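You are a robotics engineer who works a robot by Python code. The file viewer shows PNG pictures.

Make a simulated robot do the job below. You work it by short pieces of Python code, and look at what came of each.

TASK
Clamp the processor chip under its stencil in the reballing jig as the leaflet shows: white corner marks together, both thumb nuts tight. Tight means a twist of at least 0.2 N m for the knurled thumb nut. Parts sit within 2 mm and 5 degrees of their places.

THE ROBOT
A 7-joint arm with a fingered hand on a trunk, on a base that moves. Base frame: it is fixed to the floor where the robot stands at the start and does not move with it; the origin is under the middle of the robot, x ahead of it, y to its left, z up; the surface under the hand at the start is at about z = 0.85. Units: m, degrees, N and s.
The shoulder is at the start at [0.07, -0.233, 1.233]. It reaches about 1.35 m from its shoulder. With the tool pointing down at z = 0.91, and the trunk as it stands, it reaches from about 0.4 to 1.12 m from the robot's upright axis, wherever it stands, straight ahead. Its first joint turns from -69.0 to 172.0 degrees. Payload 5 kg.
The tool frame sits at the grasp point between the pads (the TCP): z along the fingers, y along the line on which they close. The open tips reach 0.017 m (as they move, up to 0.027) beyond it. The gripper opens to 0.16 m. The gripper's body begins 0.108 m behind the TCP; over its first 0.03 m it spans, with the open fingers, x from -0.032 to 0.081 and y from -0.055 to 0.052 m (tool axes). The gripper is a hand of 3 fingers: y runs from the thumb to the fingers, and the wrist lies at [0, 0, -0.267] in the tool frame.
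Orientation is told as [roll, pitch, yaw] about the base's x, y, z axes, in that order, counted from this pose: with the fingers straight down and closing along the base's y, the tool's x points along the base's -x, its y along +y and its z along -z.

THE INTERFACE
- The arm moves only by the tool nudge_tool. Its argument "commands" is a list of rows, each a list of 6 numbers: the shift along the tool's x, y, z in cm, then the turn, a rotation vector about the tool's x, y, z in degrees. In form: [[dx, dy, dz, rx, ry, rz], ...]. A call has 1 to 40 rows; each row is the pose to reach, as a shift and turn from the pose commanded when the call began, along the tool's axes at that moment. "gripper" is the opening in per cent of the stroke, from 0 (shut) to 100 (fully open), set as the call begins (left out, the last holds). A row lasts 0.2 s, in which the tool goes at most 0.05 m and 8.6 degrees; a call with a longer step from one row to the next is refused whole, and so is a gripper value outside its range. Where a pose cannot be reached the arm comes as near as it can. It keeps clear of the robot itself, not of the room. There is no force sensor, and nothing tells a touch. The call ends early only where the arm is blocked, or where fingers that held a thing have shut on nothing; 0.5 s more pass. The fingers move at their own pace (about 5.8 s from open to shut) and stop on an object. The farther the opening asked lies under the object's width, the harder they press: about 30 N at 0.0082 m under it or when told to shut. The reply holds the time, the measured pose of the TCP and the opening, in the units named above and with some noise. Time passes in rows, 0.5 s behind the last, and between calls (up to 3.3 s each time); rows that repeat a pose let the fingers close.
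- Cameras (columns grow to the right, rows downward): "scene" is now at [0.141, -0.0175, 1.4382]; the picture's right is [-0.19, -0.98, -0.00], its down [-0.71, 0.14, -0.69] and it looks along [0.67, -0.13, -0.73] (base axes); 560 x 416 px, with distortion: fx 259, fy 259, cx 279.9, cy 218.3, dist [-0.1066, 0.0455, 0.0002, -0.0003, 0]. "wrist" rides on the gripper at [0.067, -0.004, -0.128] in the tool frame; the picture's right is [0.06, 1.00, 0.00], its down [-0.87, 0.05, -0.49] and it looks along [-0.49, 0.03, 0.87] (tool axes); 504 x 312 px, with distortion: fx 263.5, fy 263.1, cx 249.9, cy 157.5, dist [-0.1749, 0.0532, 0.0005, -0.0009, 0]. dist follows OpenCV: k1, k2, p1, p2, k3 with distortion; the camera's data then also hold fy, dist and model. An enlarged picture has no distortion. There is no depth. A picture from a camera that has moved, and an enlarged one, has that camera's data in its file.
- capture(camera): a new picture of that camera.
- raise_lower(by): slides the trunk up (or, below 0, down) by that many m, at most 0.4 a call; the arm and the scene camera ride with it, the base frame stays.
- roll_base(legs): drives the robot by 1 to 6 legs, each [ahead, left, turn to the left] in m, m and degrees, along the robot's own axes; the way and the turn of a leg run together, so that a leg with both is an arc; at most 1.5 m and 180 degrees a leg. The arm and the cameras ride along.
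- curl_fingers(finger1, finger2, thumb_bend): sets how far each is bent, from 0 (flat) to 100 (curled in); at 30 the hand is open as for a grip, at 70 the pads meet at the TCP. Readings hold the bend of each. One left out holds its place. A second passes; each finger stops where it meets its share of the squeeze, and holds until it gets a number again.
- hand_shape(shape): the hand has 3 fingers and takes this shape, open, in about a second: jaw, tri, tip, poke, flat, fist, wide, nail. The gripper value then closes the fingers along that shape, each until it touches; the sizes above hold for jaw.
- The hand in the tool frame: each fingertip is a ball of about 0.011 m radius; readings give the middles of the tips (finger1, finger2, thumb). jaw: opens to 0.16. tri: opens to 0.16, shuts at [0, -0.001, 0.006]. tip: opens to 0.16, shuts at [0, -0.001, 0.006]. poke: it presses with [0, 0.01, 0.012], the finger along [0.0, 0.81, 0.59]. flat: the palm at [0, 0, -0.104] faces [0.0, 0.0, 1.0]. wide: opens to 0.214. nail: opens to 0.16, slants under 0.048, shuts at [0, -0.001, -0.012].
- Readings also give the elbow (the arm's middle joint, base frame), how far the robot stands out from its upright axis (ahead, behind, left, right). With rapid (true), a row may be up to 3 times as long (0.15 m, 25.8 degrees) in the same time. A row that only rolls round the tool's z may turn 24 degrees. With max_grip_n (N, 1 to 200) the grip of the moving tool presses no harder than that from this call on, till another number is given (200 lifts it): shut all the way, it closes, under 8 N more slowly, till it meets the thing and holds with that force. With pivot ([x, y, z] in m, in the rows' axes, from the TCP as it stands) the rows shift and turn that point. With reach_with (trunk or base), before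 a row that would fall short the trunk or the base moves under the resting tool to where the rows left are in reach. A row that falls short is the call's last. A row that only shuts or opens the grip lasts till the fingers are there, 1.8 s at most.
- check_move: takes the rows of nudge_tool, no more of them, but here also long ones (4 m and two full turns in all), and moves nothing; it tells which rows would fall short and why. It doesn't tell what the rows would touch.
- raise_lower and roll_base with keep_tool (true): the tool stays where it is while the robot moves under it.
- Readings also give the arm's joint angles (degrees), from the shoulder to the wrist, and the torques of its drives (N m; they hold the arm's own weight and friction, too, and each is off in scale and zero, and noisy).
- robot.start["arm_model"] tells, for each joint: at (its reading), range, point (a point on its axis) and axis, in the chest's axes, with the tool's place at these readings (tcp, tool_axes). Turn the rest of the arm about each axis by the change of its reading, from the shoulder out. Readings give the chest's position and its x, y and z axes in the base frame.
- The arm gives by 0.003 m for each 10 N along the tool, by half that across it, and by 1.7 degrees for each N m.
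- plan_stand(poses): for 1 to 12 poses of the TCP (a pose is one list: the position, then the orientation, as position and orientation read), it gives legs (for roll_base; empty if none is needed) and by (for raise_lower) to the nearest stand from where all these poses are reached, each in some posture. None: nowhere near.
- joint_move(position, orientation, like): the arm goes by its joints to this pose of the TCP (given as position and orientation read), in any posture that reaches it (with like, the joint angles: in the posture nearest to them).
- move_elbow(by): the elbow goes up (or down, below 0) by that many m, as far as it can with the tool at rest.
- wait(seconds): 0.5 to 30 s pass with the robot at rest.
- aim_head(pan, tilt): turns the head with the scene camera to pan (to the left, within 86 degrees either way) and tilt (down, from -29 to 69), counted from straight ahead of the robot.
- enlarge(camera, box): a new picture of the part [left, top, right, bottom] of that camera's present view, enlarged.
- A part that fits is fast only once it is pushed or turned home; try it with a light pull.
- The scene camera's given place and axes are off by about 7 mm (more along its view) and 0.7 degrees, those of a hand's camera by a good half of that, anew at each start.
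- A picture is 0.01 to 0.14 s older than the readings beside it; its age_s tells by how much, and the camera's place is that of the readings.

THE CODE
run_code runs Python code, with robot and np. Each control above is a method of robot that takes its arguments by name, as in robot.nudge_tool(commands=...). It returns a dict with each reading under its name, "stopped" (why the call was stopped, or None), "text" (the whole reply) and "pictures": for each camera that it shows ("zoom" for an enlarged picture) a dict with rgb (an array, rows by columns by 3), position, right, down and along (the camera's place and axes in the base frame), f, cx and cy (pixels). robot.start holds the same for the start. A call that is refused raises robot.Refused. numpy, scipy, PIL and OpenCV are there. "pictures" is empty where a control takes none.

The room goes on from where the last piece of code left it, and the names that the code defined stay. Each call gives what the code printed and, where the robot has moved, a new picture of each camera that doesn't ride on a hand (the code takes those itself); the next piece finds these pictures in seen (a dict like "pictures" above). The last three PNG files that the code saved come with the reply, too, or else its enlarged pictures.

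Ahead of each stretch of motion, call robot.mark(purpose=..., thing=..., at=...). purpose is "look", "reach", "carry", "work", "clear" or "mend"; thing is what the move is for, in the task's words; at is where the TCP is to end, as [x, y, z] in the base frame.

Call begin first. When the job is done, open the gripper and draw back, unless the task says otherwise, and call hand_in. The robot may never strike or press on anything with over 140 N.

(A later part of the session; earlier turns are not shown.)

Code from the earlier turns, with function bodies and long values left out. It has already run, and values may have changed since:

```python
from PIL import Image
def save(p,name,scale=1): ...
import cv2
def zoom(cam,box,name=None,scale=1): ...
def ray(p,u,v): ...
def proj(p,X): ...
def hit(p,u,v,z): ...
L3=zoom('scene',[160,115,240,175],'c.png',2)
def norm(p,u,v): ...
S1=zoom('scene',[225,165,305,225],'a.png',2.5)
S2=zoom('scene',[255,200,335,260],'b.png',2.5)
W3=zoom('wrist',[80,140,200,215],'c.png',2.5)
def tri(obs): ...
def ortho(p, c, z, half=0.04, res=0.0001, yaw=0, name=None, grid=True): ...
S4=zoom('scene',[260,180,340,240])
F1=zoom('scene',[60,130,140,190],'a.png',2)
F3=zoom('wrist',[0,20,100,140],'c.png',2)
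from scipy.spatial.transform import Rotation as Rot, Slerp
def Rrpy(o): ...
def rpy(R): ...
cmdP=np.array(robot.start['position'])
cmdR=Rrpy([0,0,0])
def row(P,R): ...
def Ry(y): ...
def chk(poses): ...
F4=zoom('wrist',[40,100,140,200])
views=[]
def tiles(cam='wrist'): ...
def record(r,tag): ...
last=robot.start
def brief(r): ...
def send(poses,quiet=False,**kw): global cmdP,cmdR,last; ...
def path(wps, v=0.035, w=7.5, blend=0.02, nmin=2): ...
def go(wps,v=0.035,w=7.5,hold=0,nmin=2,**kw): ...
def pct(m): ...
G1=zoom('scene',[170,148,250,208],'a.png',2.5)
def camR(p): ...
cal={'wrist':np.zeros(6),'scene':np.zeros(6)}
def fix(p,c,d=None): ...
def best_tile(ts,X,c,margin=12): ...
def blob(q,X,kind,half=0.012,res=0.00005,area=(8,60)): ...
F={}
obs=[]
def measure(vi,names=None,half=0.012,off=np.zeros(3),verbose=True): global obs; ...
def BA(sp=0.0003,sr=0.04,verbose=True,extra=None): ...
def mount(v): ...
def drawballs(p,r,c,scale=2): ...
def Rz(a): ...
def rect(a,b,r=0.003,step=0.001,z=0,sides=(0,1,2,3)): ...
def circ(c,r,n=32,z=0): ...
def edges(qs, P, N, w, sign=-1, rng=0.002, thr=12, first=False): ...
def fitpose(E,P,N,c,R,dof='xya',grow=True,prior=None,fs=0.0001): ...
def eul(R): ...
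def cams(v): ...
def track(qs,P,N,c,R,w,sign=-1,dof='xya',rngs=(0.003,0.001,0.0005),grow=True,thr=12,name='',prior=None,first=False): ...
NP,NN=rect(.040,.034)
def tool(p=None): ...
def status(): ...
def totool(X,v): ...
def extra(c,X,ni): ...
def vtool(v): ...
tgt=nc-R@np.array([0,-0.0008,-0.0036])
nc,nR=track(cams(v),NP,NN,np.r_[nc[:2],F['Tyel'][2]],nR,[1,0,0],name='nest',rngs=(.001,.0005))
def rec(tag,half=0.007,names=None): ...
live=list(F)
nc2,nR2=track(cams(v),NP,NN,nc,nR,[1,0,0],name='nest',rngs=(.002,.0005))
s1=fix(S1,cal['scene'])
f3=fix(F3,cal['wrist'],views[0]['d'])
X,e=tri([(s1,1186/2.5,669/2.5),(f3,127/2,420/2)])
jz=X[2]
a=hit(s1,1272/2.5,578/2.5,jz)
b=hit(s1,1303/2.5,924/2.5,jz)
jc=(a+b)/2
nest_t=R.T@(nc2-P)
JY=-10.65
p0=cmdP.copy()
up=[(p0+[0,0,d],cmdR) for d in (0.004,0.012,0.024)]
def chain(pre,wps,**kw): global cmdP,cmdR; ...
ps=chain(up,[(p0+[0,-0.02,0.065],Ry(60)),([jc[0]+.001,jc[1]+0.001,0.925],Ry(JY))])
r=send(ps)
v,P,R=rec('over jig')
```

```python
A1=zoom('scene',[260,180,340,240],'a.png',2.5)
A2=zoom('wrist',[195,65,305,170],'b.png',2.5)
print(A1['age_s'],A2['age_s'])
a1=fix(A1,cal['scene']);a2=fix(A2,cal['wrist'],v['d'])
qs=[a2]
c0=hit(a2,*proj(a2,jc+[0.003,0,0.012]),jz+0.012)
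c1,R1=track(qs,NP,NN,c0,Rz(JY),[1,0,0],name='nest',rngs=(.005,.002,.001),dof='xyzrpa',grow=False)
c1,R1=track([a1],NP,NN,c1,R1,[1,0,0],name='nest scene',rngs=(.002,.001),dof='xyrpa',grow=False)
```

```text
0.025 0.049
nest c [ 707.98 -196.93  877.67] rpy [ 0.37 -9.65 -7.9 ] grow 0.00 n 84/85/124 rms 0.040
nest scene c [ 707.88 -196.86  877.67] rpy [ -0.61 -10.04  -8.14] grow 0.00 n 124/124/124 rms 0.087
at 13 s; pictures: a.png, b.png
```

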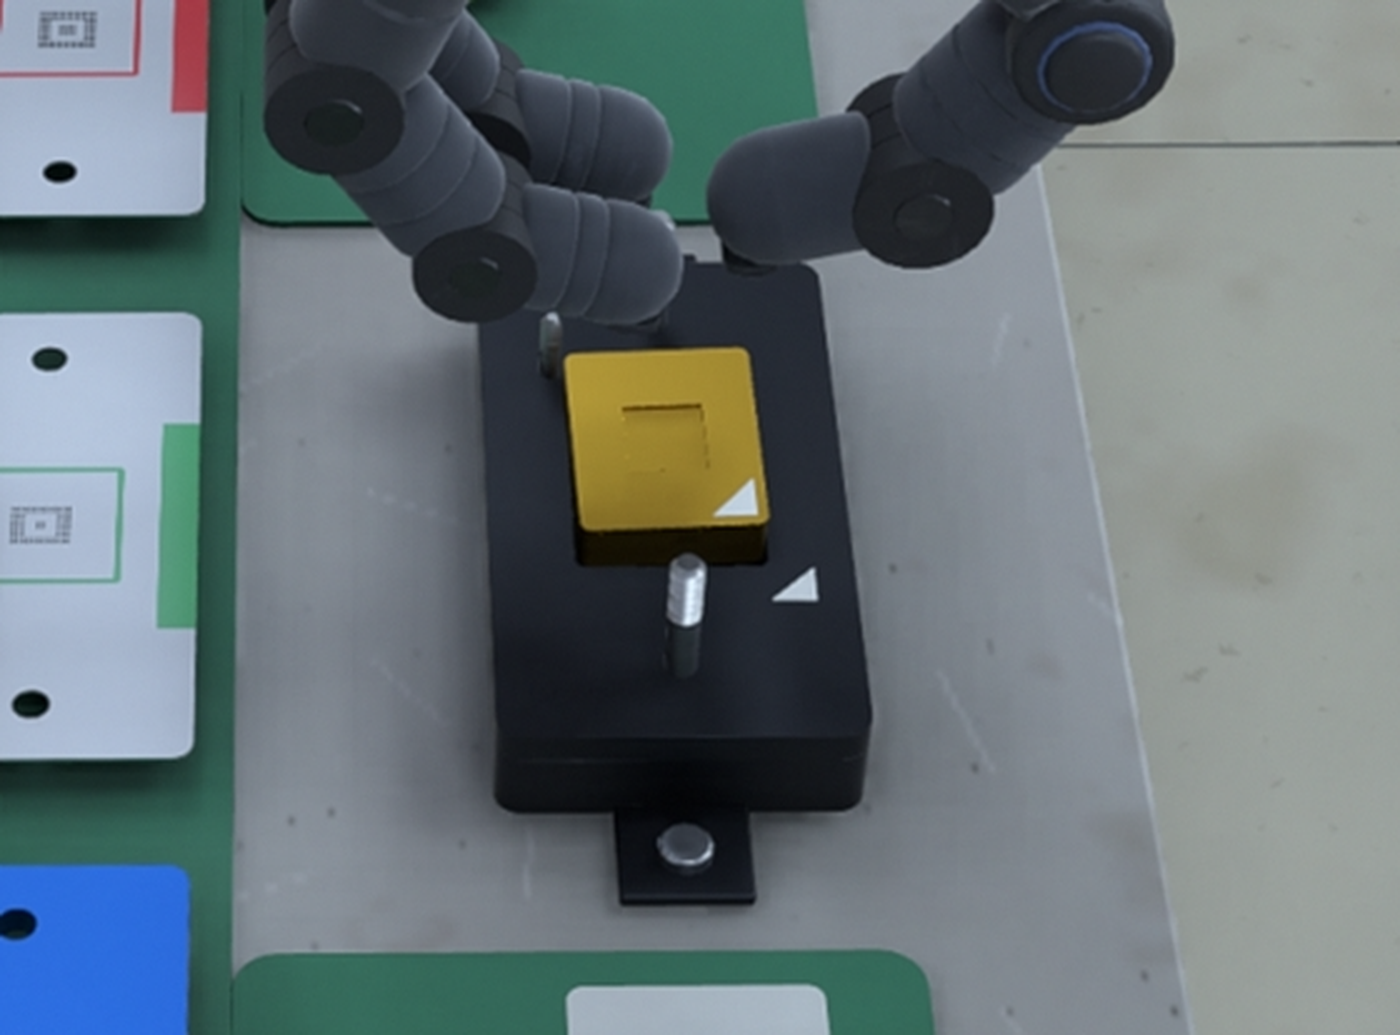

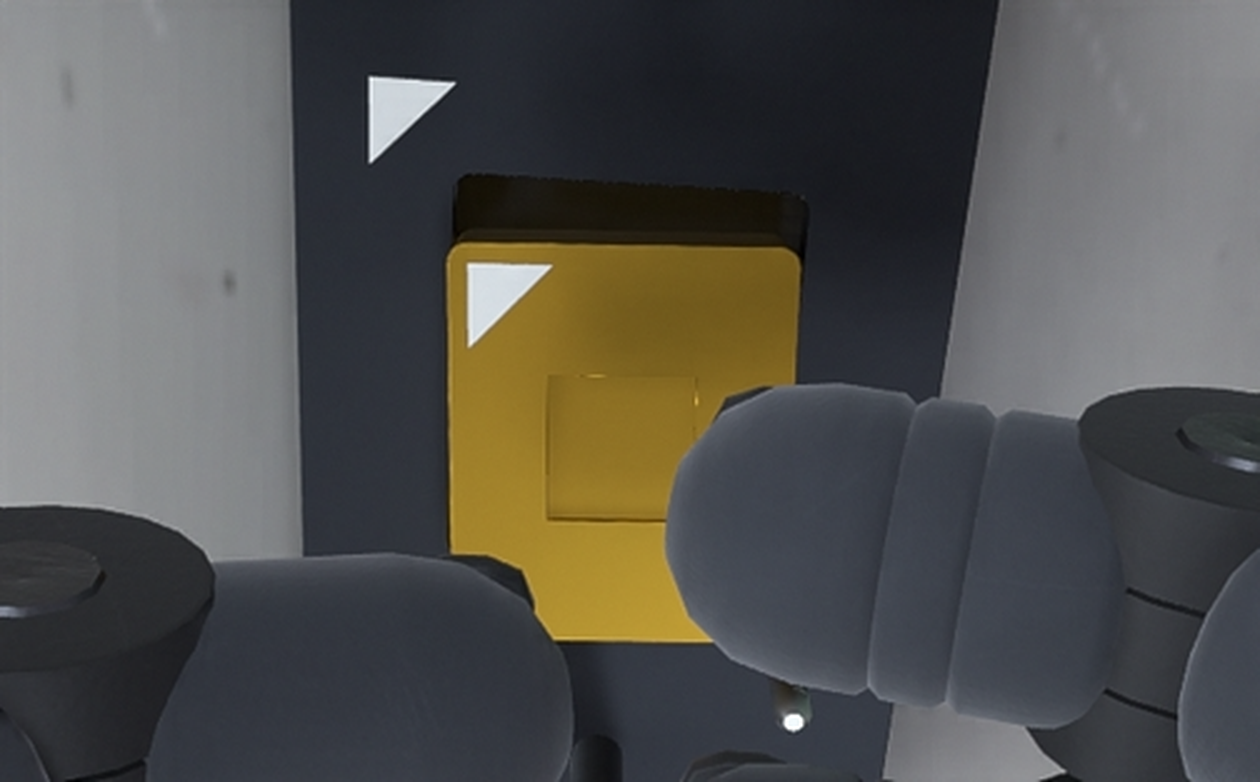

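```python
A3=zoom('wrist',[205,120,289,172],'a.png',2);A4=zoom('wrist',[225,150,309,202],'b.png',2)
def tcam(p):
    q=fix(p,cal['wrist']);P,R=tool(p);q=dict(q);q['position']=R.T@(q['position']-P)
    for k_ in('right','down','along'): q[k_]=R.T@q[k_]
    return q
q=tcam(A2)
for u,w in [(425,555),(485,555),(522,571),(535,605),(685,780),(700,760),(750,750),(800,768),(720,408),(735,393),(770,386)]: print((u,w),(hit(q,u/2.5,w/2.5,-0.001)*1000).round(1))
# jig
JP,JN=rect(.0404,.0344,sides=(2,))
print(F['Tjig'])
im=ortho(a2,jc,F['Tjig'][2],half=.04,yaw=JY);im2=ortho(fix(S4,cal['scene']),jc,F['Tjig'][2],half=.07,res=.000175,yaw=JY)
Image.fromarray((255*(np.hstack([im,im2[:800]])/255.)**0.6).astype(np.uint8)).save('c.png')
```

```text
(425, 555) [  6.7 -16.   -1. ]
(485, 555) [  7.  -11.6  -1. ]
(522, 571) [ 5.9 -8.8 -1. ]
(535, 605) [ 3.1 -7.7 -1. ]
(685, 780) [-11.6   4.7  -1. ]
(700, 760) [-9.6  5.8 -1. ]
(750, 750) [-8.5  9.6 -1. ]
(800, 768) [-9.9 13.7 -1. ]
(720, 408) [19.7  4.6 -1. ]
(735, 393) [20.8  5.6 -1. ]
(770, 386) [21.5  8.  -1. ]
[ 0.6749 -0.2144  0.868 ]
at 13 s; pictures: a.png, b.png, c.png
```

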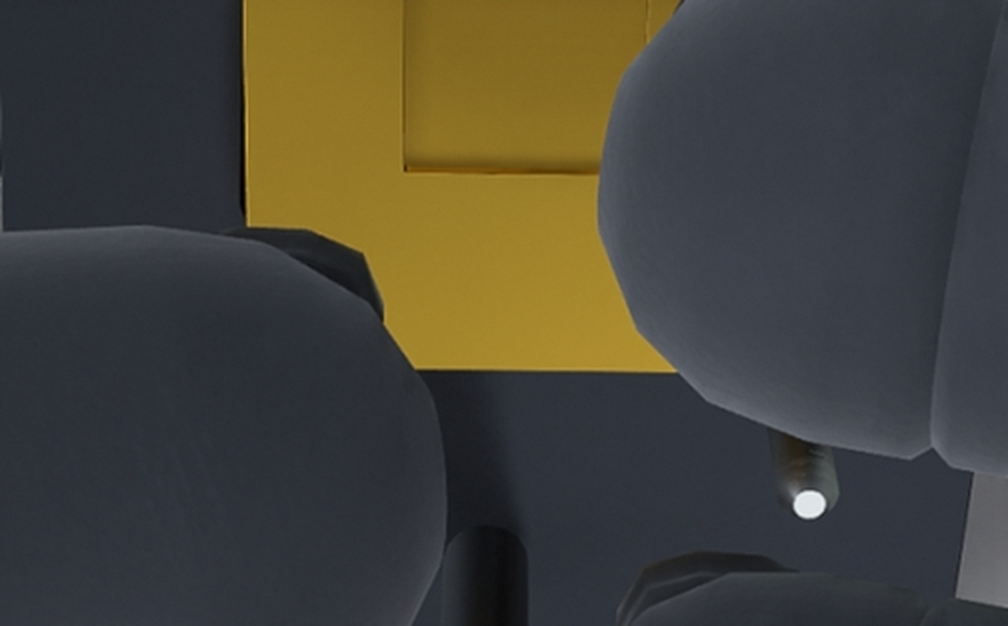

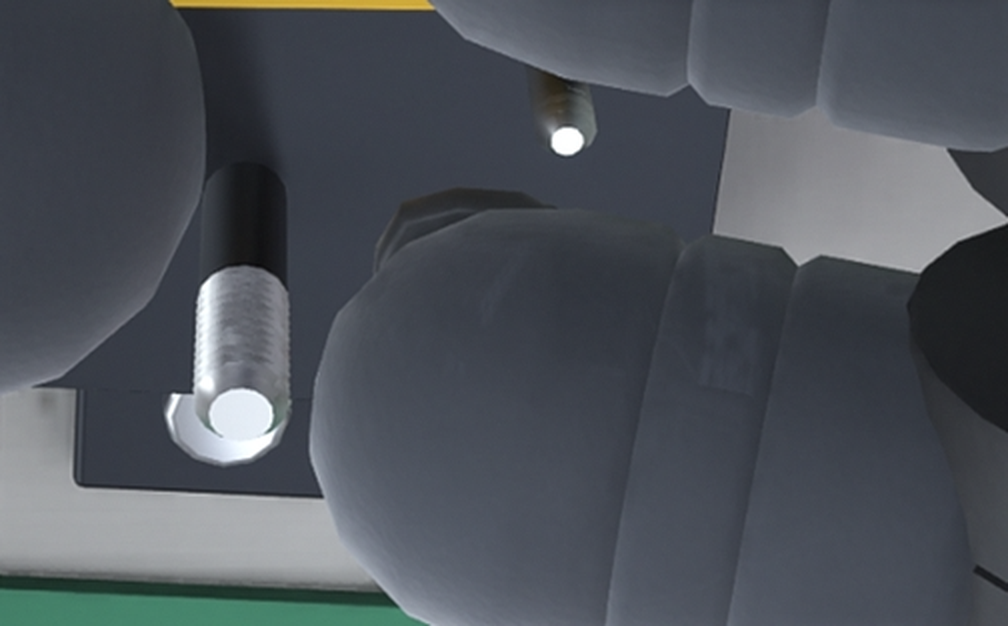

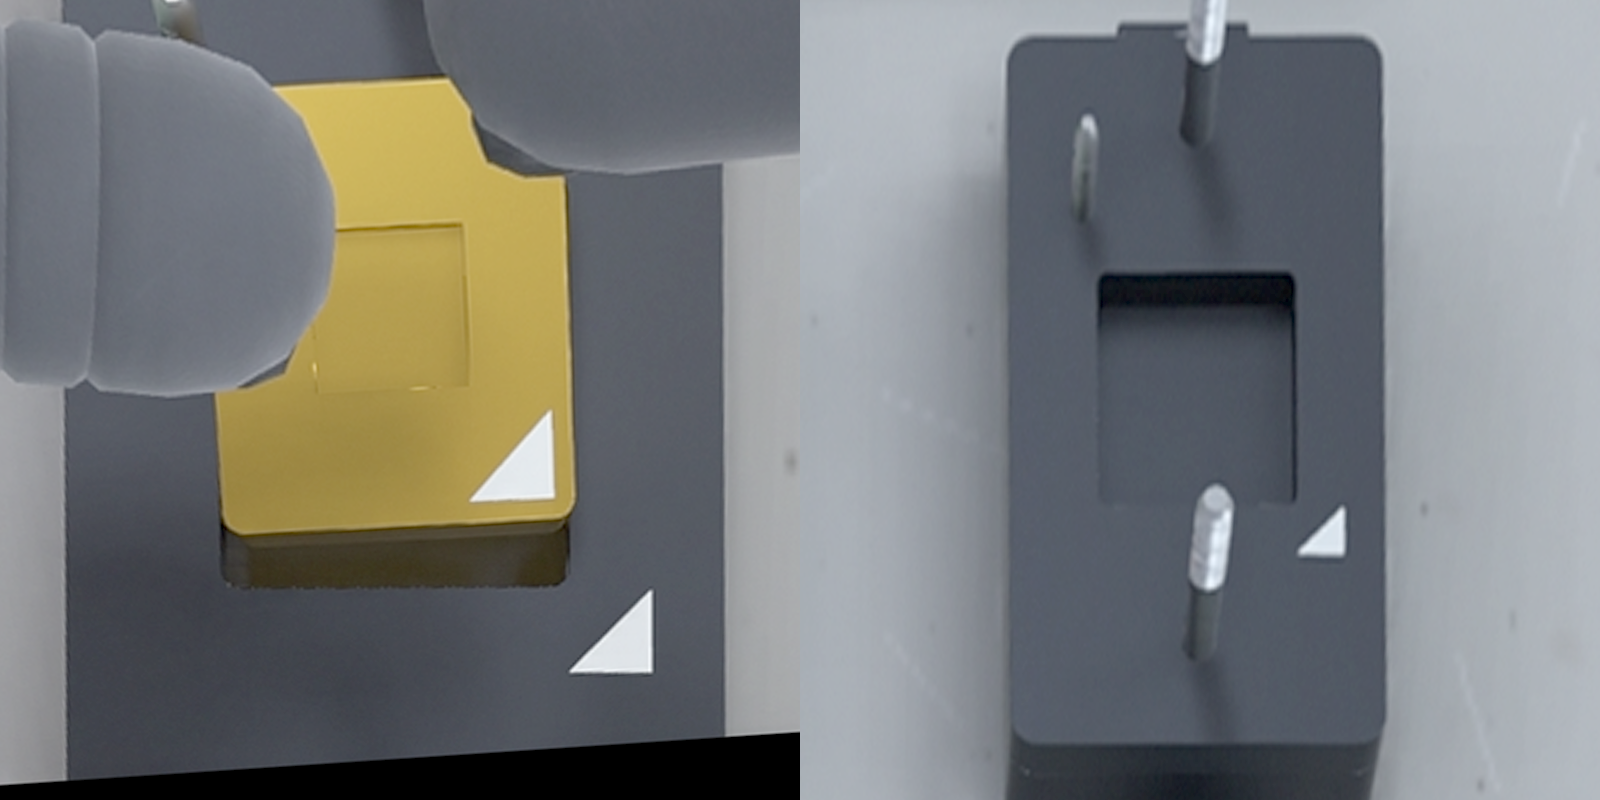

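```python
JR=Rz(JY);jz=F['Tjig'][2]
OP,ON=rect(.124,.066,r=.007,step=.002,sides=(1,3))
PP,PN=rect(.0406,.0346,sides=(2,))
qs=cams(v)
c,JR2=track(qs,OP,ON,np.r_[jc[:2],jz],JR,[1/3]*3,sign=1,dof='xya',name='jig sides',rngs=(.002,.0005),prior=lambda c,R,g:np.array([(c-jc)@JR[:,0]*0.01]))
E=edges([a2],c+PP@JR2.T,PN@JR2.T,[1/3]*3,1,.003,6);xs=[(JR2.T@(e[1]['position']+e[2]*(jz-e[1]['position'][2])/e[2][2]-c))[0] for e in E];print(np.median(xs))
jc=c+JR2[:,0]*(np.median(xs)+0.0203);JR=JR2;print(jc,JR.T@(F['Tjig']-jc),JR.T@(c1-jc))
def J(x,y,z): return jc+JR@np.array([x,y,z])/1000
pt=c1+R1@np.array([0.012,0,0]);ball=pt+R1[:,2]*0.0105
robot.mark(purpose='mend',thing='yellow chip nest',at=[float(x) for x in J(-5,-15,23)])
r=robot.curl_fingers(finger1=67,finger2=67,thumb_bend=63);last=r;brief(r)
```

```text
jig sides c [ 702.8  -196.13  868.  ] rpy [  0.     0.   -10.36] grow -0.03 n 72/72/110 rms 0.028
-0.018779999999999963
[ 0.7043 -0.1964  0.868 ] [-0.0257 -0.0229  0.    ] [0.0036 0.0002 0.0097]
t 14.3 P [0.7028, -0.1959, 0.9264] O [0.2, 0.2, -10.6] open 0.0084 tips [[0.0151, 0.0017, -0.0092], [-0.0148, 0.002, -0.0098], [0.0001, -0.0153, -0.0058]] 
  q [117.8, 36.6, -122.1, 114.1, -67.6, 14.1, 84.7] tau [66.61, -5.46, 12.55, -3.81, 0.1, 0.29, 0.12] chest [0.0056, -0.0047, 1.2338]
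at 14 s; pictures: scene
```

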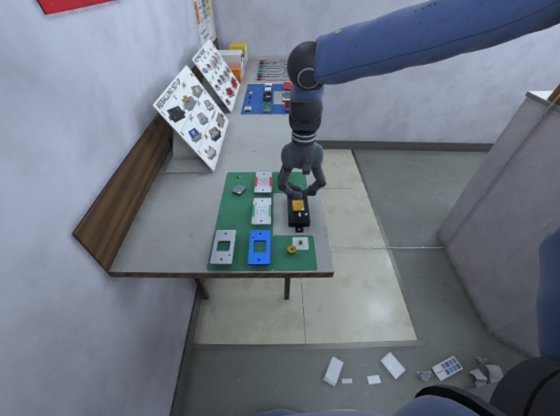

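```python
A1=zoom('scene',[260,165,340,225],'a.png',2.5)
A2=zoom('wrist',[170,100,340,210],'b.png',2.5)
print(r['text'])
```

```text
time: 14.3
position: [0.7028, -0.1959, 0.9264]
orientation: [0.2, 0.2, -10.6]
opening: 0.0084
shape: fingers
bend: [77.0, 76.0, 64.0]
fingertips: [[0.0151, 0.0017, -0.0092], [-0.0148, 0.002, -0.0098], [0.0001, -0.0153, -0.0058]]
joint angles: [117.8, 36.6, -122.1, 114.1, -67.6, 14.1, 84.7]
joint torques: [66.61, -5.46, 12.55, -3.81, 0.1, 0.29, 0.12]
elbow: [0.4918, -0.5431, 1.4351]
trunk travel left (down, up): [-0.624, 0.316]
robot x, y, heading: [0.0007, -0.0006, 0.1]
stands out: [0.758, 0.28, 0.28, 0.644]
chest position: [0.0056, -0.0047, 1.2338]
chest axes: [[1.0, 0.0, -0.0045], [0.0, 1.0, 0.0038], [0.0045, -0.0038, 1.0]]
head pan, tilt: [-10.7, 46.4]
at 14 s; pictures: a.png, b.png
```

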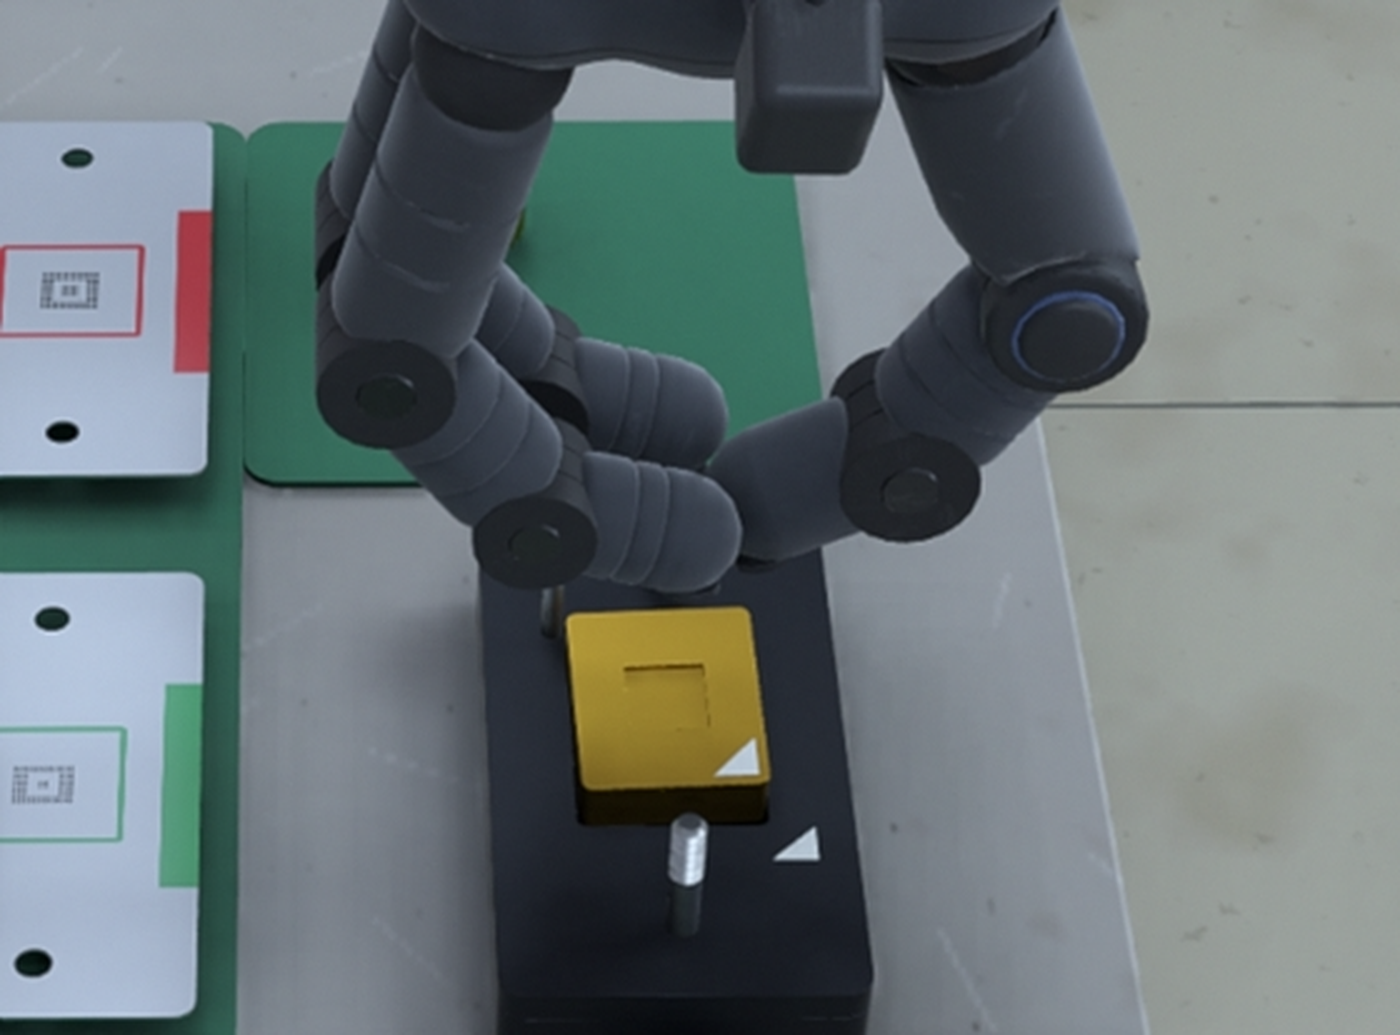

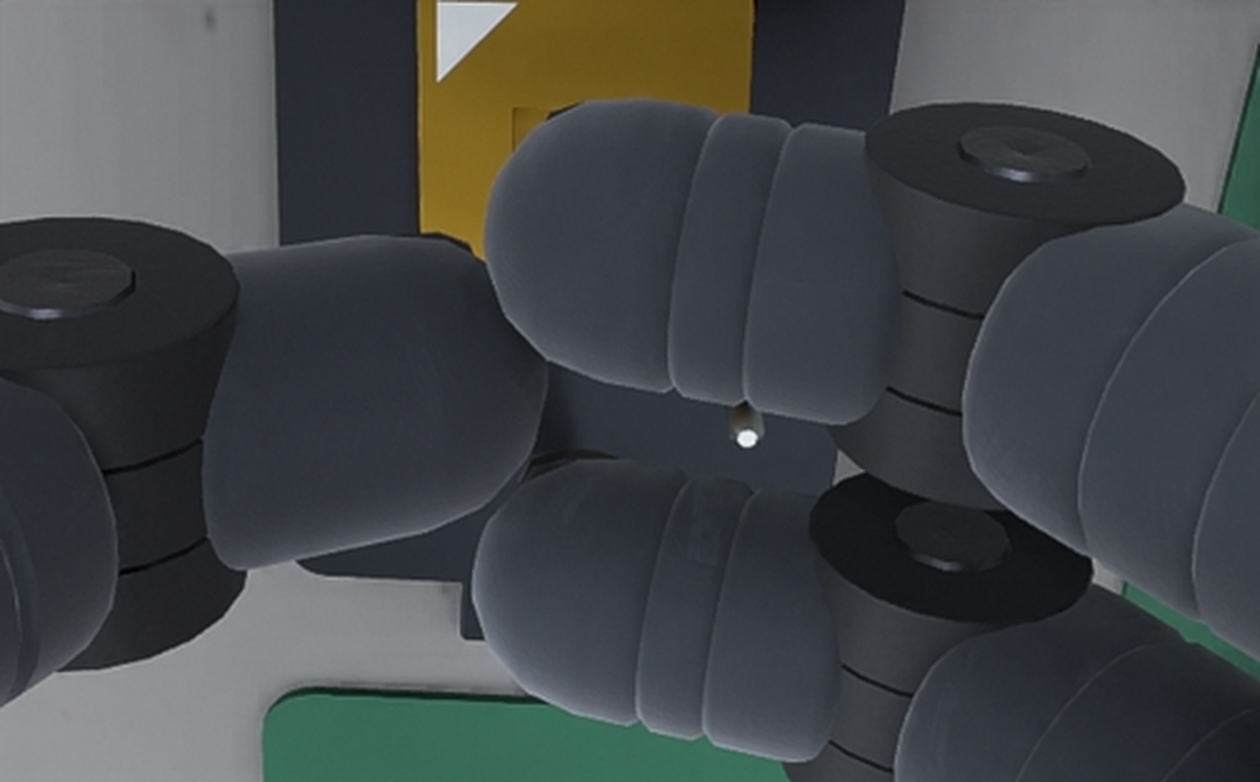

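```python
JY=eul(JR)[2]
robot.mark(purpose='mend',thing='yellow chip nest',at=[float(x) for x in J(0.5,1.5,1.2)])
r=go([(J(0.5,1.5,22),Ry(JY))],v=0.007,gripper=pct(0.043))
v,P,R=rec('over nest2');save(v['full'],'a.png',2);print(JR.T@(P-jc)*1000,r['shape'])
```

```text
t 16.2 P [0.7034, -0.1944, 0.8903] O [0.1, 0.2, -10.6] open 0.0412 tips [[0.0147, 0.0321, -0.0115], [-0.0158, 0.0315, -0.0128], [-0.0004, -0.0349, -0.0132]] 
  q [114.7, 36.3, -122.6, 113.5, -66.4, 11.3, 84.5] tau [68.26, -4.8, 12.77, -2.85, 0.14, 0.16, 0.27] chest [0.0058, -0.0047, 1.2338]  
over nest2 n 5 tool [ 705.02 -194.31  890.04] [  0.14   0.25 -10.6 ] err [-0.04  0.7   0.04] d [ 0.87  0.06 -0.49]
[ 0.3369  2.1852 22.0386] nail
at 16 s; pictures: scene, a.png
```

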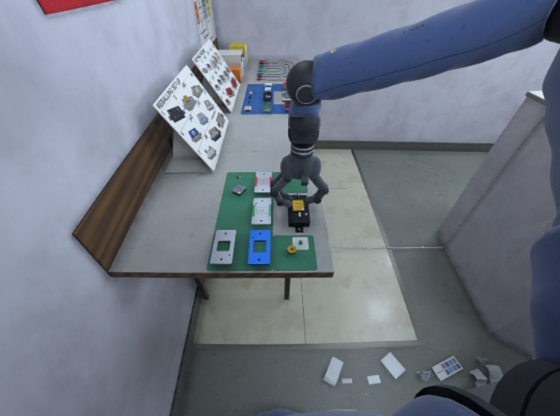

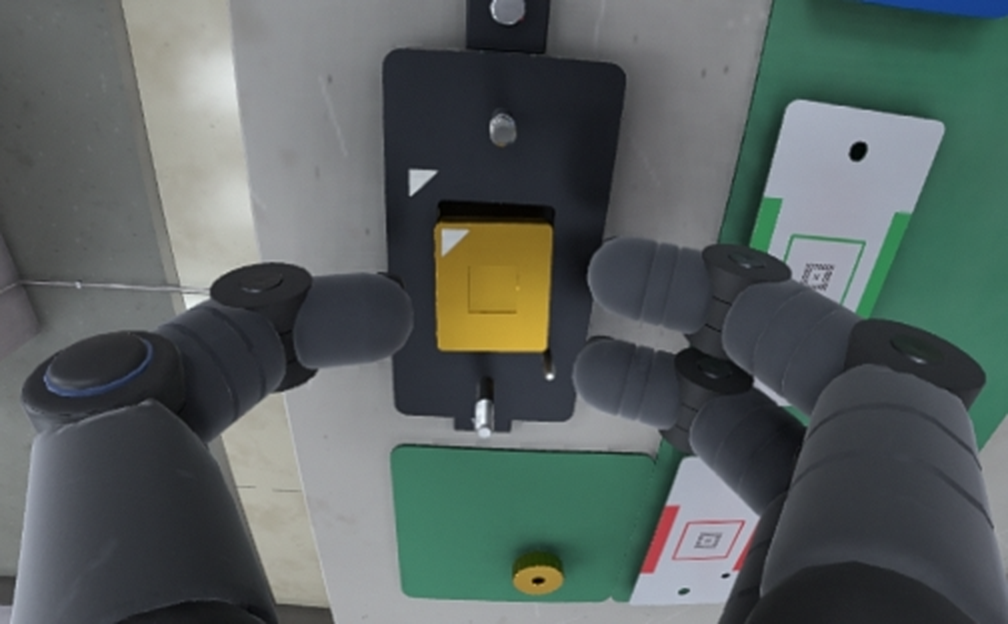

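```python
def inJ(c,R=None):
    s=str((JR.T@(c-jc)*1000).round(2))
    if R is not None: s+=' '+str(eul(JR.T@R).round(2))
    return s
tj=JR.T@(F['Tjig']-jc)
def updJ():
    global jc
    jc=F['Tjig']-JR@np.array([-0.0257,-0.0229,0])
r=go([(J(0.5,0.8,1.3),Ry(JY+0.2))],v=0.010)
v,P,R=rec('beside nest');print(inJ(P))
r=send([(cmdP,cmdR)]*2,gripper=0,max_grip_n=5)
v,P,R=rec('gripped2');print(inJ(P))
A2=zoom('wrist',[180,95,330,205],'b.png',2.5)
c1,R1=track([fix(A2,cal['wrist'],v['d'])],NP,NN,c1,R1,[1,0,0],name='nest',rngs=(.003,.001),dof='xyzrpa',grow=False);print(inJ(c1,R1))
A1=zoom('scene',[260,180,340,240],'a.png',2.5)
```

```text
t 17.6 P [0.7057, -0.1957, 0.8703] O [0.2, -0.1, -10.2] open 0.0414 tips [[0.0147, 0.0321, -0.0115], [-0.0158, 0.0315, -0.0128], [-0.0004, -0.0349, -0.0132]] 
  q [113.6, 36.1, -123.9, 113.5, -64.8, 9.4, 84.1] tau [67.01, -3.5, 11.96, -3.35, 0.23, -0.08, -0.01] chest [0.0057, -0.0046, 1.234]  
beside nest n 4 tool [ 705.15 -195.4   869.52] [  0.15  -0.24 -10.16] err [0.22 0.31 0.22] d [ 0.4   0.42 -0.01]
[0.66 1.14 1.52]
t 18.9 P [0.7057, -0.1955, 0.8708] O [0.3, -0.1, -10.2] open 0.0285 tips [[0.0155, 0.0231, -0.0127], [-0.0147, 0.0241, -0.012], [-0.0001, -0.0273, -0.0129]] 
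  q [113.6, 36.1, -123.9, 113.4, -64.8, 9.4, 84.1] tau [67.36, -2.07, 11.24, -2.82, -0.45, 0.19, -0.19] chest [0.0056, -0.0045, 1.234]  
gripped2 n 4 tool [ 705.28 -195.46  869.89] [  0.18  -0.22 -10.19] err [0.35 0.24 0.59] d [ 0.36  0.24 -0.21]
[0.8  1.1  1.89]
nest c [ 706.93 -197.55  877.87] rpy [  0.06  -9.86 -10.57] grow 0.00 n 92/103/124 rms 0.030
[ 2.79 -0.66  9.87] [ 0.06 -9.86 -0.21]
at 19 s; pictures: scene, b.png, a.png
```

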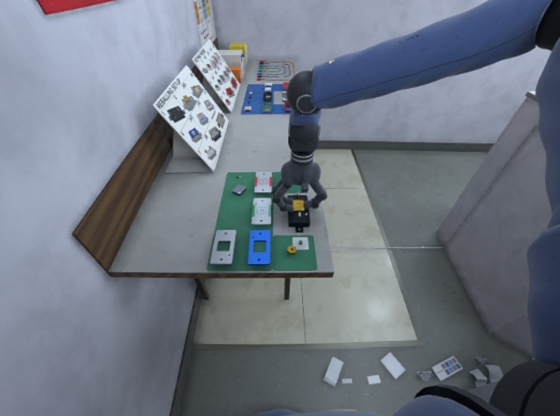

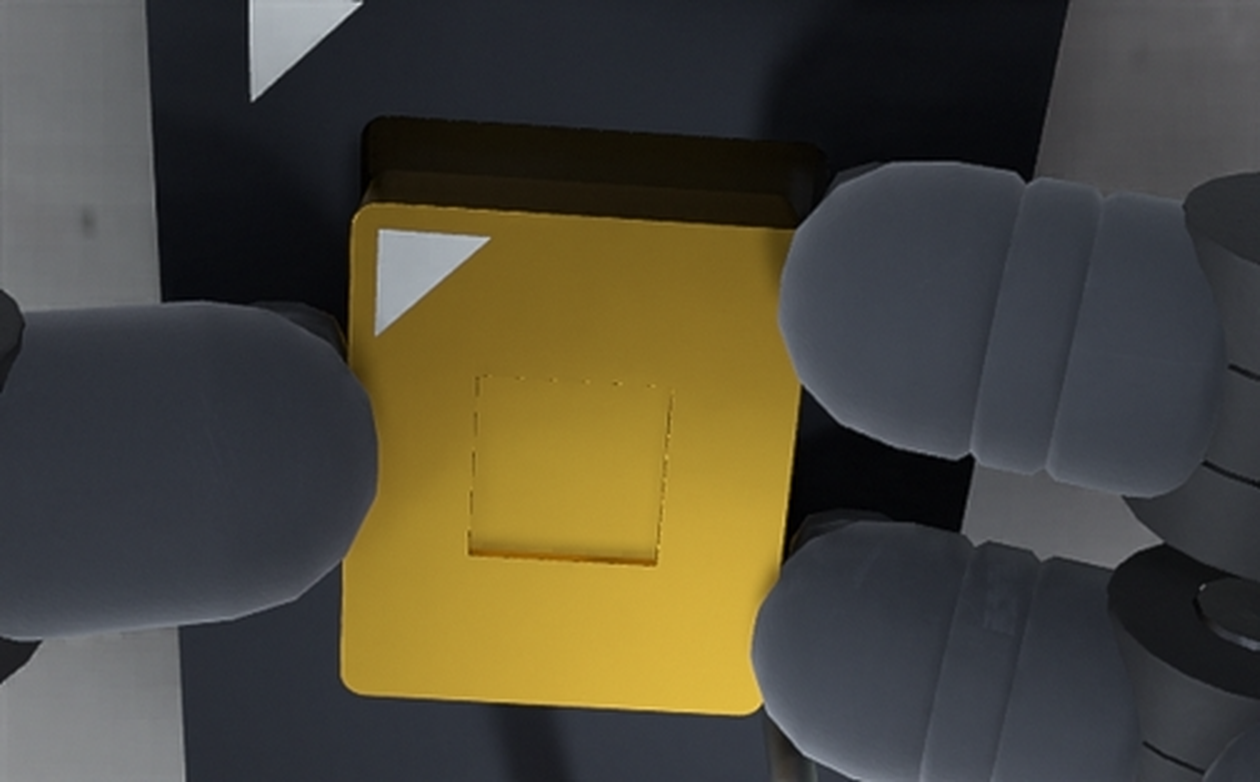

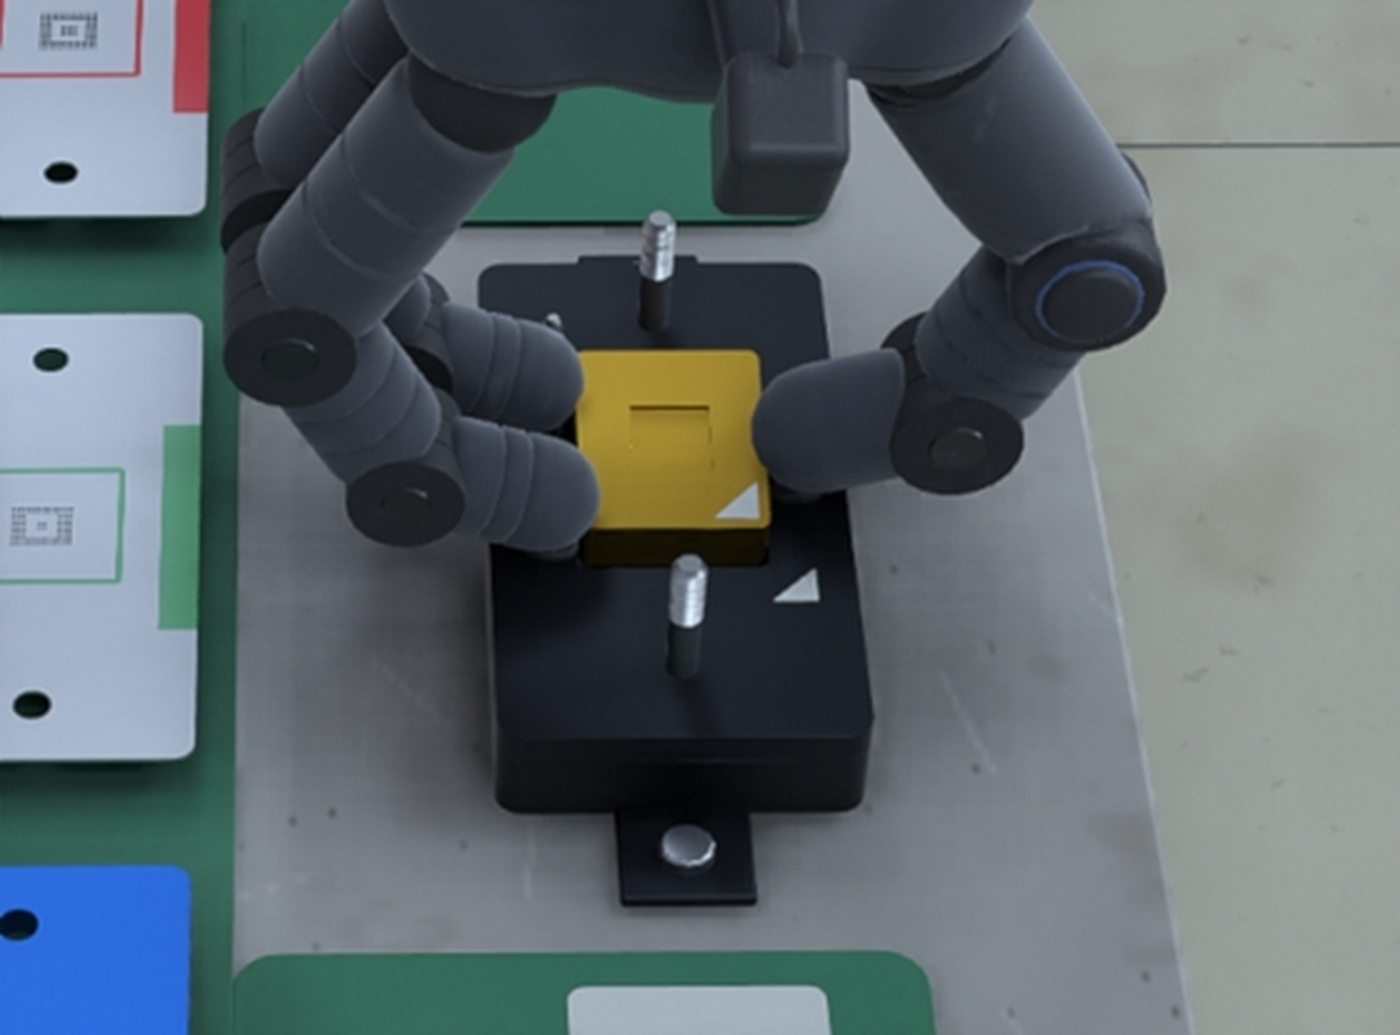

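```python
def poly(V,step=0.0006,m=0.001,z=0):
    V=np.array(V,float);P=[];N=[];c=V.mean(0)
    for a,b in zip(V,np.roll(V,-1,0)):
        L=np.linalg.norm(b-a);t=(b-a)/L;n=np.array([t[1],-t[0]]);n*=np.sign(n@(a-c))
        for u in np.linspace(m,L-m,max(3,int((L-2*m)/step))): P.append([*(a+t*u),z]);N.append([*n,0])
    return np.array(P),np.array(N)
TP,TN=poly([(-.0286,-.0256),(-.0206,-.0256),(-.0286,-.0176)])
OP,ON=rect(.124,.066,r=.007,step=.002,sides=(1,3))
JP=np.vstack([TP,OP]);JN=np.vstack([TN,-ON])
def fitjig(qs,dof='xya',rngs=(.002,.0006)):
    return track(qs,JP,JN,jc,JR,[1/3]*3,dof=dof,name='jig',rngs=rngs)
qs=cams(v)+[fix(A2,cal['wrist'],v['d'])]
j,jR=fitjig(qs,'xyza');d=jR.T@(c1-j);print(d*1000)
robot.mark(purpose='mend',thing='yellow chip nest',at=[float(x) for x in J(-4,1.5,1.2)])
r=go([(cmdP+JR@np.array([-0.0014-d[0]-0.0005,-d[1],-0.0003]),cmdR)],v=0.002)
v,P,R=rec('slid');print(inJ(P))
A2=zoom('wrist',[180,95,330,205],'b.png',2.5);qs=cams(v)+[fix(A2,cal['wrist'],v['d'])]
c1,R1=track(qs[-1:],NP,NN,c1+JR@[-0.004,0,0],R1,[1,0,0],name='nest',rngs=(.003,.001),dof='xyzrpa',grow=False)
j,jR=fitjig(qs,'xyza');print(jR.T@(c1-j)*1000,eul(jR.T@R1))
```

```text
jig c [ 703.11 -196.25  868.62] rpy [  0.     0.   -10.54] grow 0.07 n 106/108/145 rms 0.037
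[ 3.9863 -0.5745  9.2534]
t 20.1 P [0.6997, -0.1942, 0.8699] O [0.2, -0.1, -10.2] open 0.0278 tips [[0.0144, 0.0219, -0.0124], [-0.0147, 0.0241, -0.012], [-0.0001, -0.0273, -0.0129]] 
  q [113.6, 36.1, -123.7, 114.2, -64.9, 9.2, 84.8] tau [62.62, -2.59, 12.8, -1.6, 0.13, 0.3, -0.04] chest [0.0055, -0.0046, 1.234]  
slid n 4 tool [ 699.86 -193.79  870.21] [  0.14  -0.22 -10.22] err [0.62 0.3  1.21] d [ 0.23 -0.17 -0.6 ]
[-4.83  1.78  2.21]
nest c [ 702.79 -196.6   876.74] rpy [ -0.02  -6.19 -10.28] grow 0.00 n 89/102/124 rms 0.033
jig c [ 703.13 -196.22  868.74] rpy [  0.     0.   -10.52] grow 0.07 n 104/111/145 rms 0.036
[-0.2628 -0.4312  7.9977] [-0.0178 -6.185   0.2345]
at 20 s; pictures: scene, b.png
```

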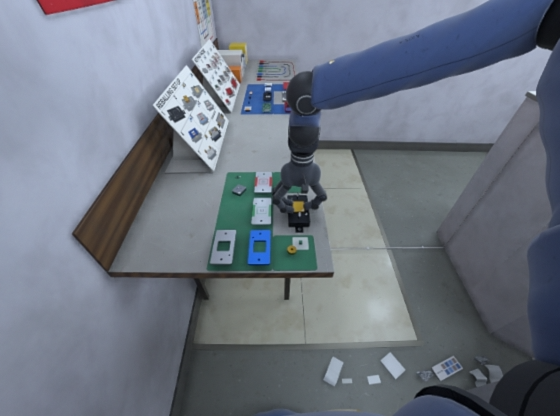

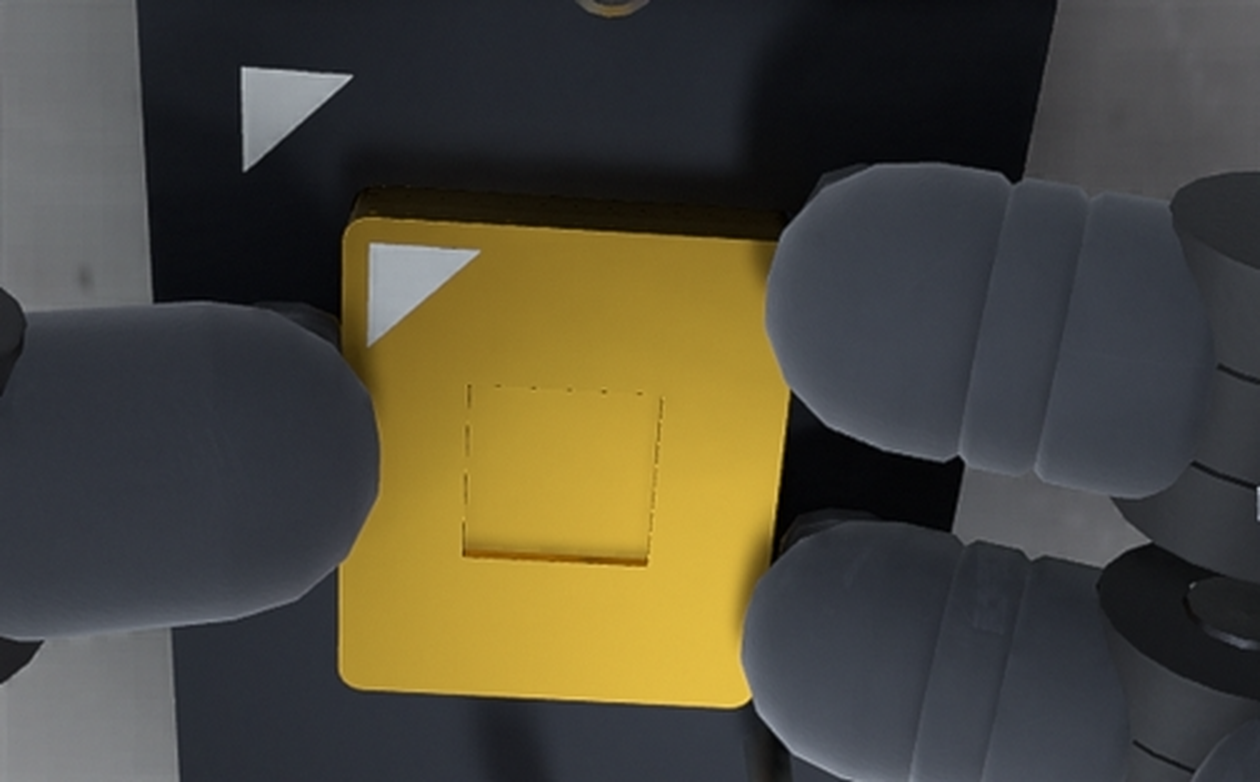

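```python
robot.mark(purpose='clear',thing='yellow chip nest',at=[float(x) for x in cmdP])
r=send([(cmdP,cmdR)],gripper=pct(0.038))
v,P,R=rec('released')
A2=zoom('wrist',[180,95,330,205],'b.png',2.5);qs=cams(v)+[fix(A2,cal['wrist'],v['d'])]
c1,R1=track(qs[-1:],NP,NN,c1,R1,[1,0,0],name='nest',rngs=(.003,.001,.0005),dof='xyzrpa',grow=False)
j,jR=fitjig(qs,'xyza');print(jR.T@(c1-j)*1000,eul(jR.T@R1))
A1=zoom('scene',[260,180,340,240],'a.png',2.5)
```

```text
t 21.5 P [0.6994, -0.194, 0.8694] O [0.3, -0.1, -10.2] open 0.037 tips [[0.0147, 0.0298, -0.0116], [-0.0144, 0.0288, -0.0119], [0.0002, -0.0304, -0.0134]] 
  q [113.6, 36.1, -123.7, 114.2, -64.8, 9.0, 84.8] tau [67.04, -2.21, 12.05, -2.4, 0.09, 0.23, 0.07] chest [0.0057, -0.0047, 1.2339]  
released n 4 tool [ 699.63 -193.58  869.05] [  0.12  -0.23 -10.17] err [0.39 0.5  0.05] d [-0.39 -0.85  0.25]
nest c [ 703.81 -196.69  874.74] rpy [ -0.15  -0.14 -10.32] grow 0.00 n 124/124/124 rms 0.020
jig c [ 703.33 -196.14  868.71] rpy [  0.    0.  -10.5] grow 0.07 n 105/105/145 rms 0.037
[ 0.5727 -0.4494  6.0307] [-0.1463 -0.1448  0.1771]
at 21 s; pictures: scene, b.png, a.png
```

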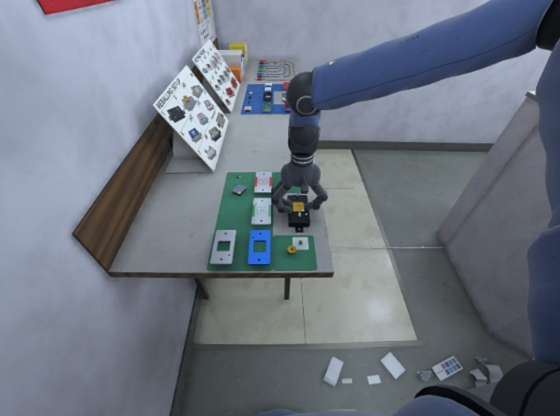

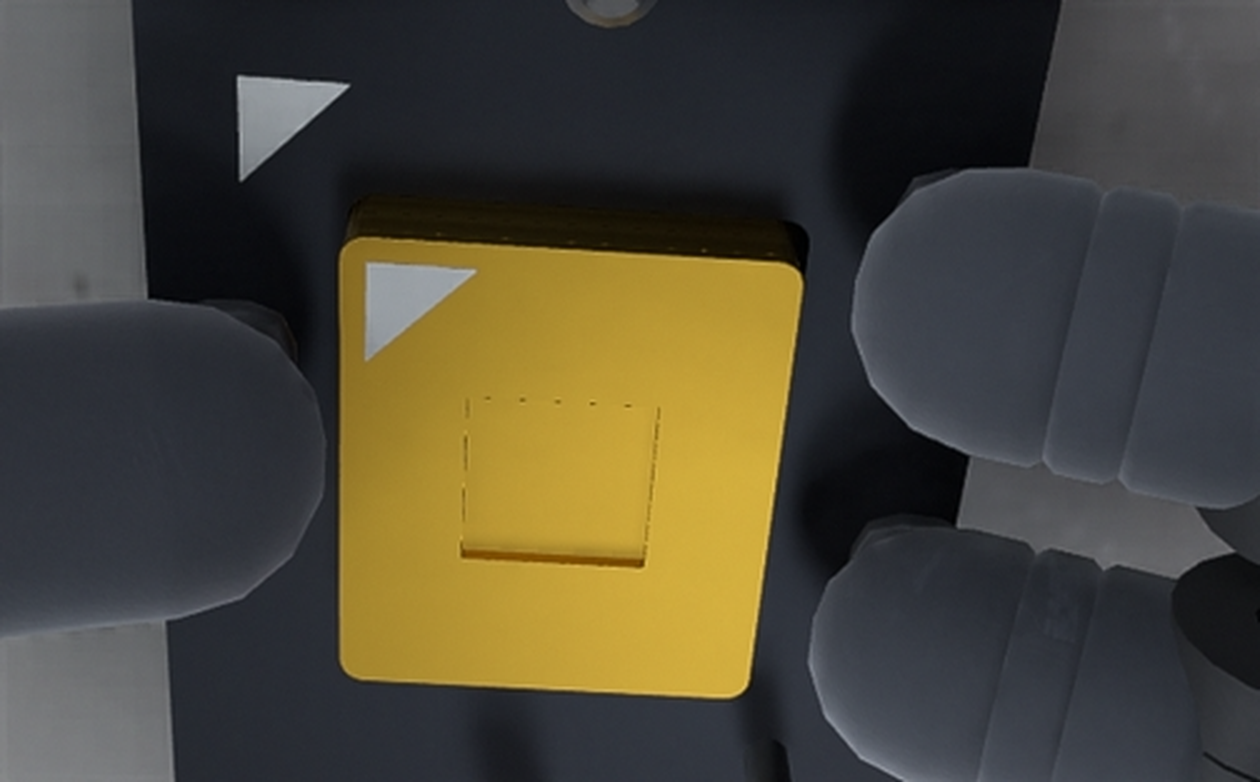

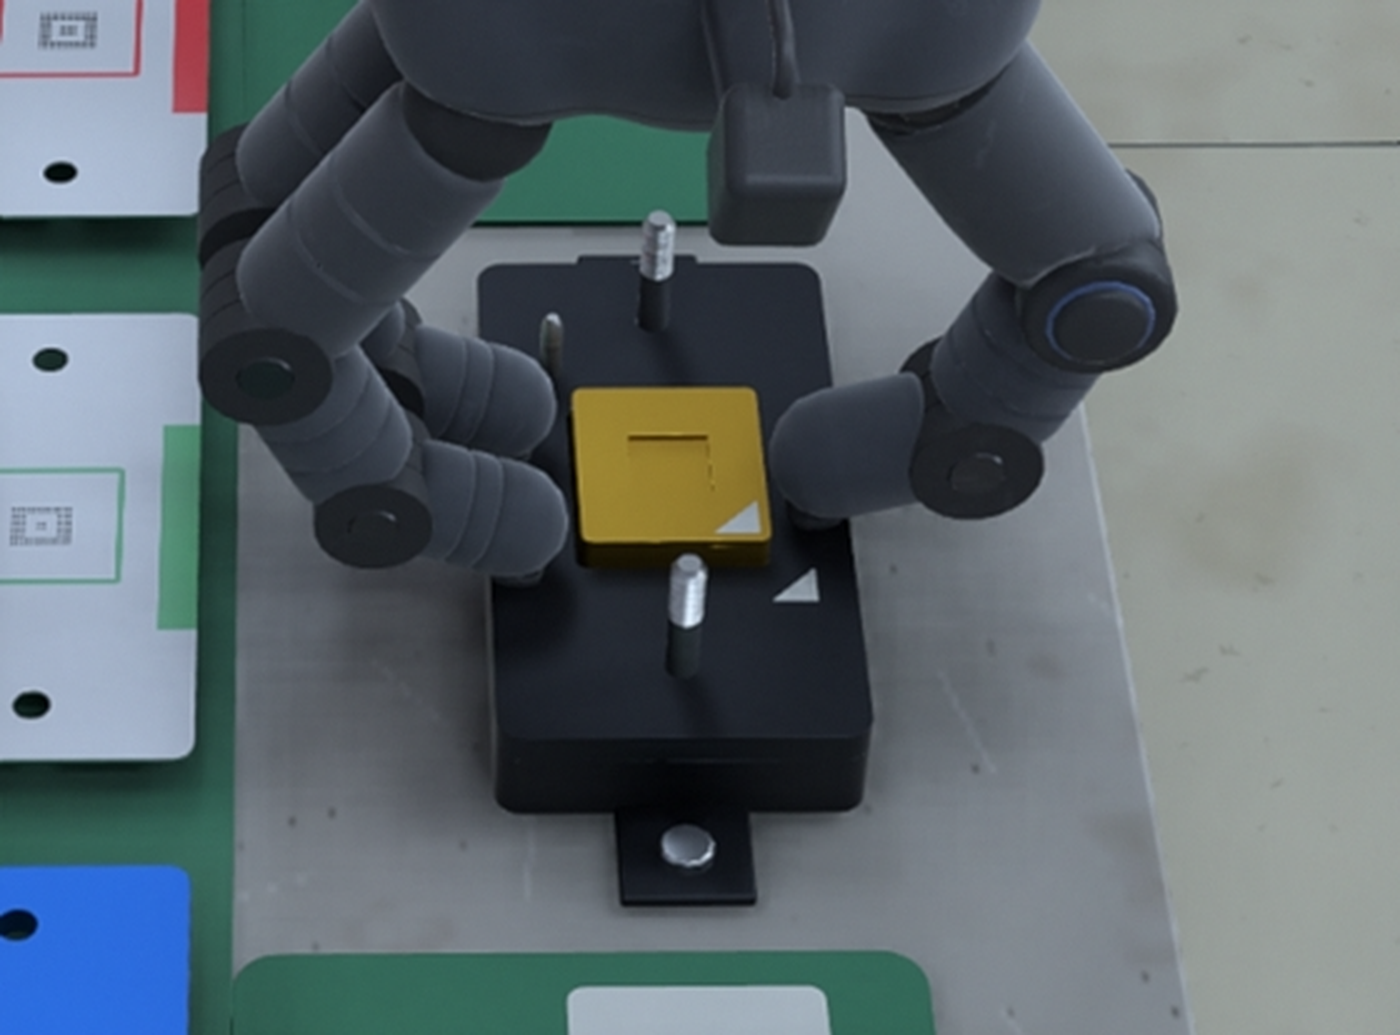

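```python
nestc,nestR=c1.copy(),Rz(eul(R1)[2]);jc,JR=j,jR;JY=eul(JR)[2]
def crop(p,u,v,h=30,s=8,g=0.55):
    im=p['rgb'][int(v)-h:int(v)+h,int(u)-h:int(u)+h];im=cv2.resize(im,None,fx=s,fy=s,interpolation=cv2.INTER_CUBIC);return (255*(im/255.)**g).astype(np.uint8)
Image.fromarray(np.vstack([np.hstack([crop(G1,374,235),crop(L3,170,328),crop(F1,225,335)]),np.hstack([crop(A3,165,135),crop(A4,220,110),crop(F4,230,85)])])).save('a.png')
matz=F['Tgry'][2]-0.012;print(matz,F['grn1'][2],F['blue1'][2])
w3=fix(W3,cal['wrist'],views[0]['d']);cc=hit(w3,541/2.5,571/2.5,matz+0.0012);print(cc,hit(fix(S1,cal['scene']),243/2.5,208/2.5,matz+0.0012))
a2=qs[-1]
Image.fromarray(np.hstack([ortho(a2,nestc,nestc[2],half=.012,res=.00003,yaw=eul(nestR)[2]),ortho(w3,cc,cc[2],half=.012,res=.00003,yaw=49)])).save('b.png')
print(a2['position']-nestc)
```

```text
0.8506978236566917 0.8596608834982192 0.8647050282635294
[ 0.9208 -0.0211  0.8519] [ 0.9208 -0.0218  0.8519]
[-0.0731  0.0105  0.1218]
at 21 s; pictures: a.png, b.png
```

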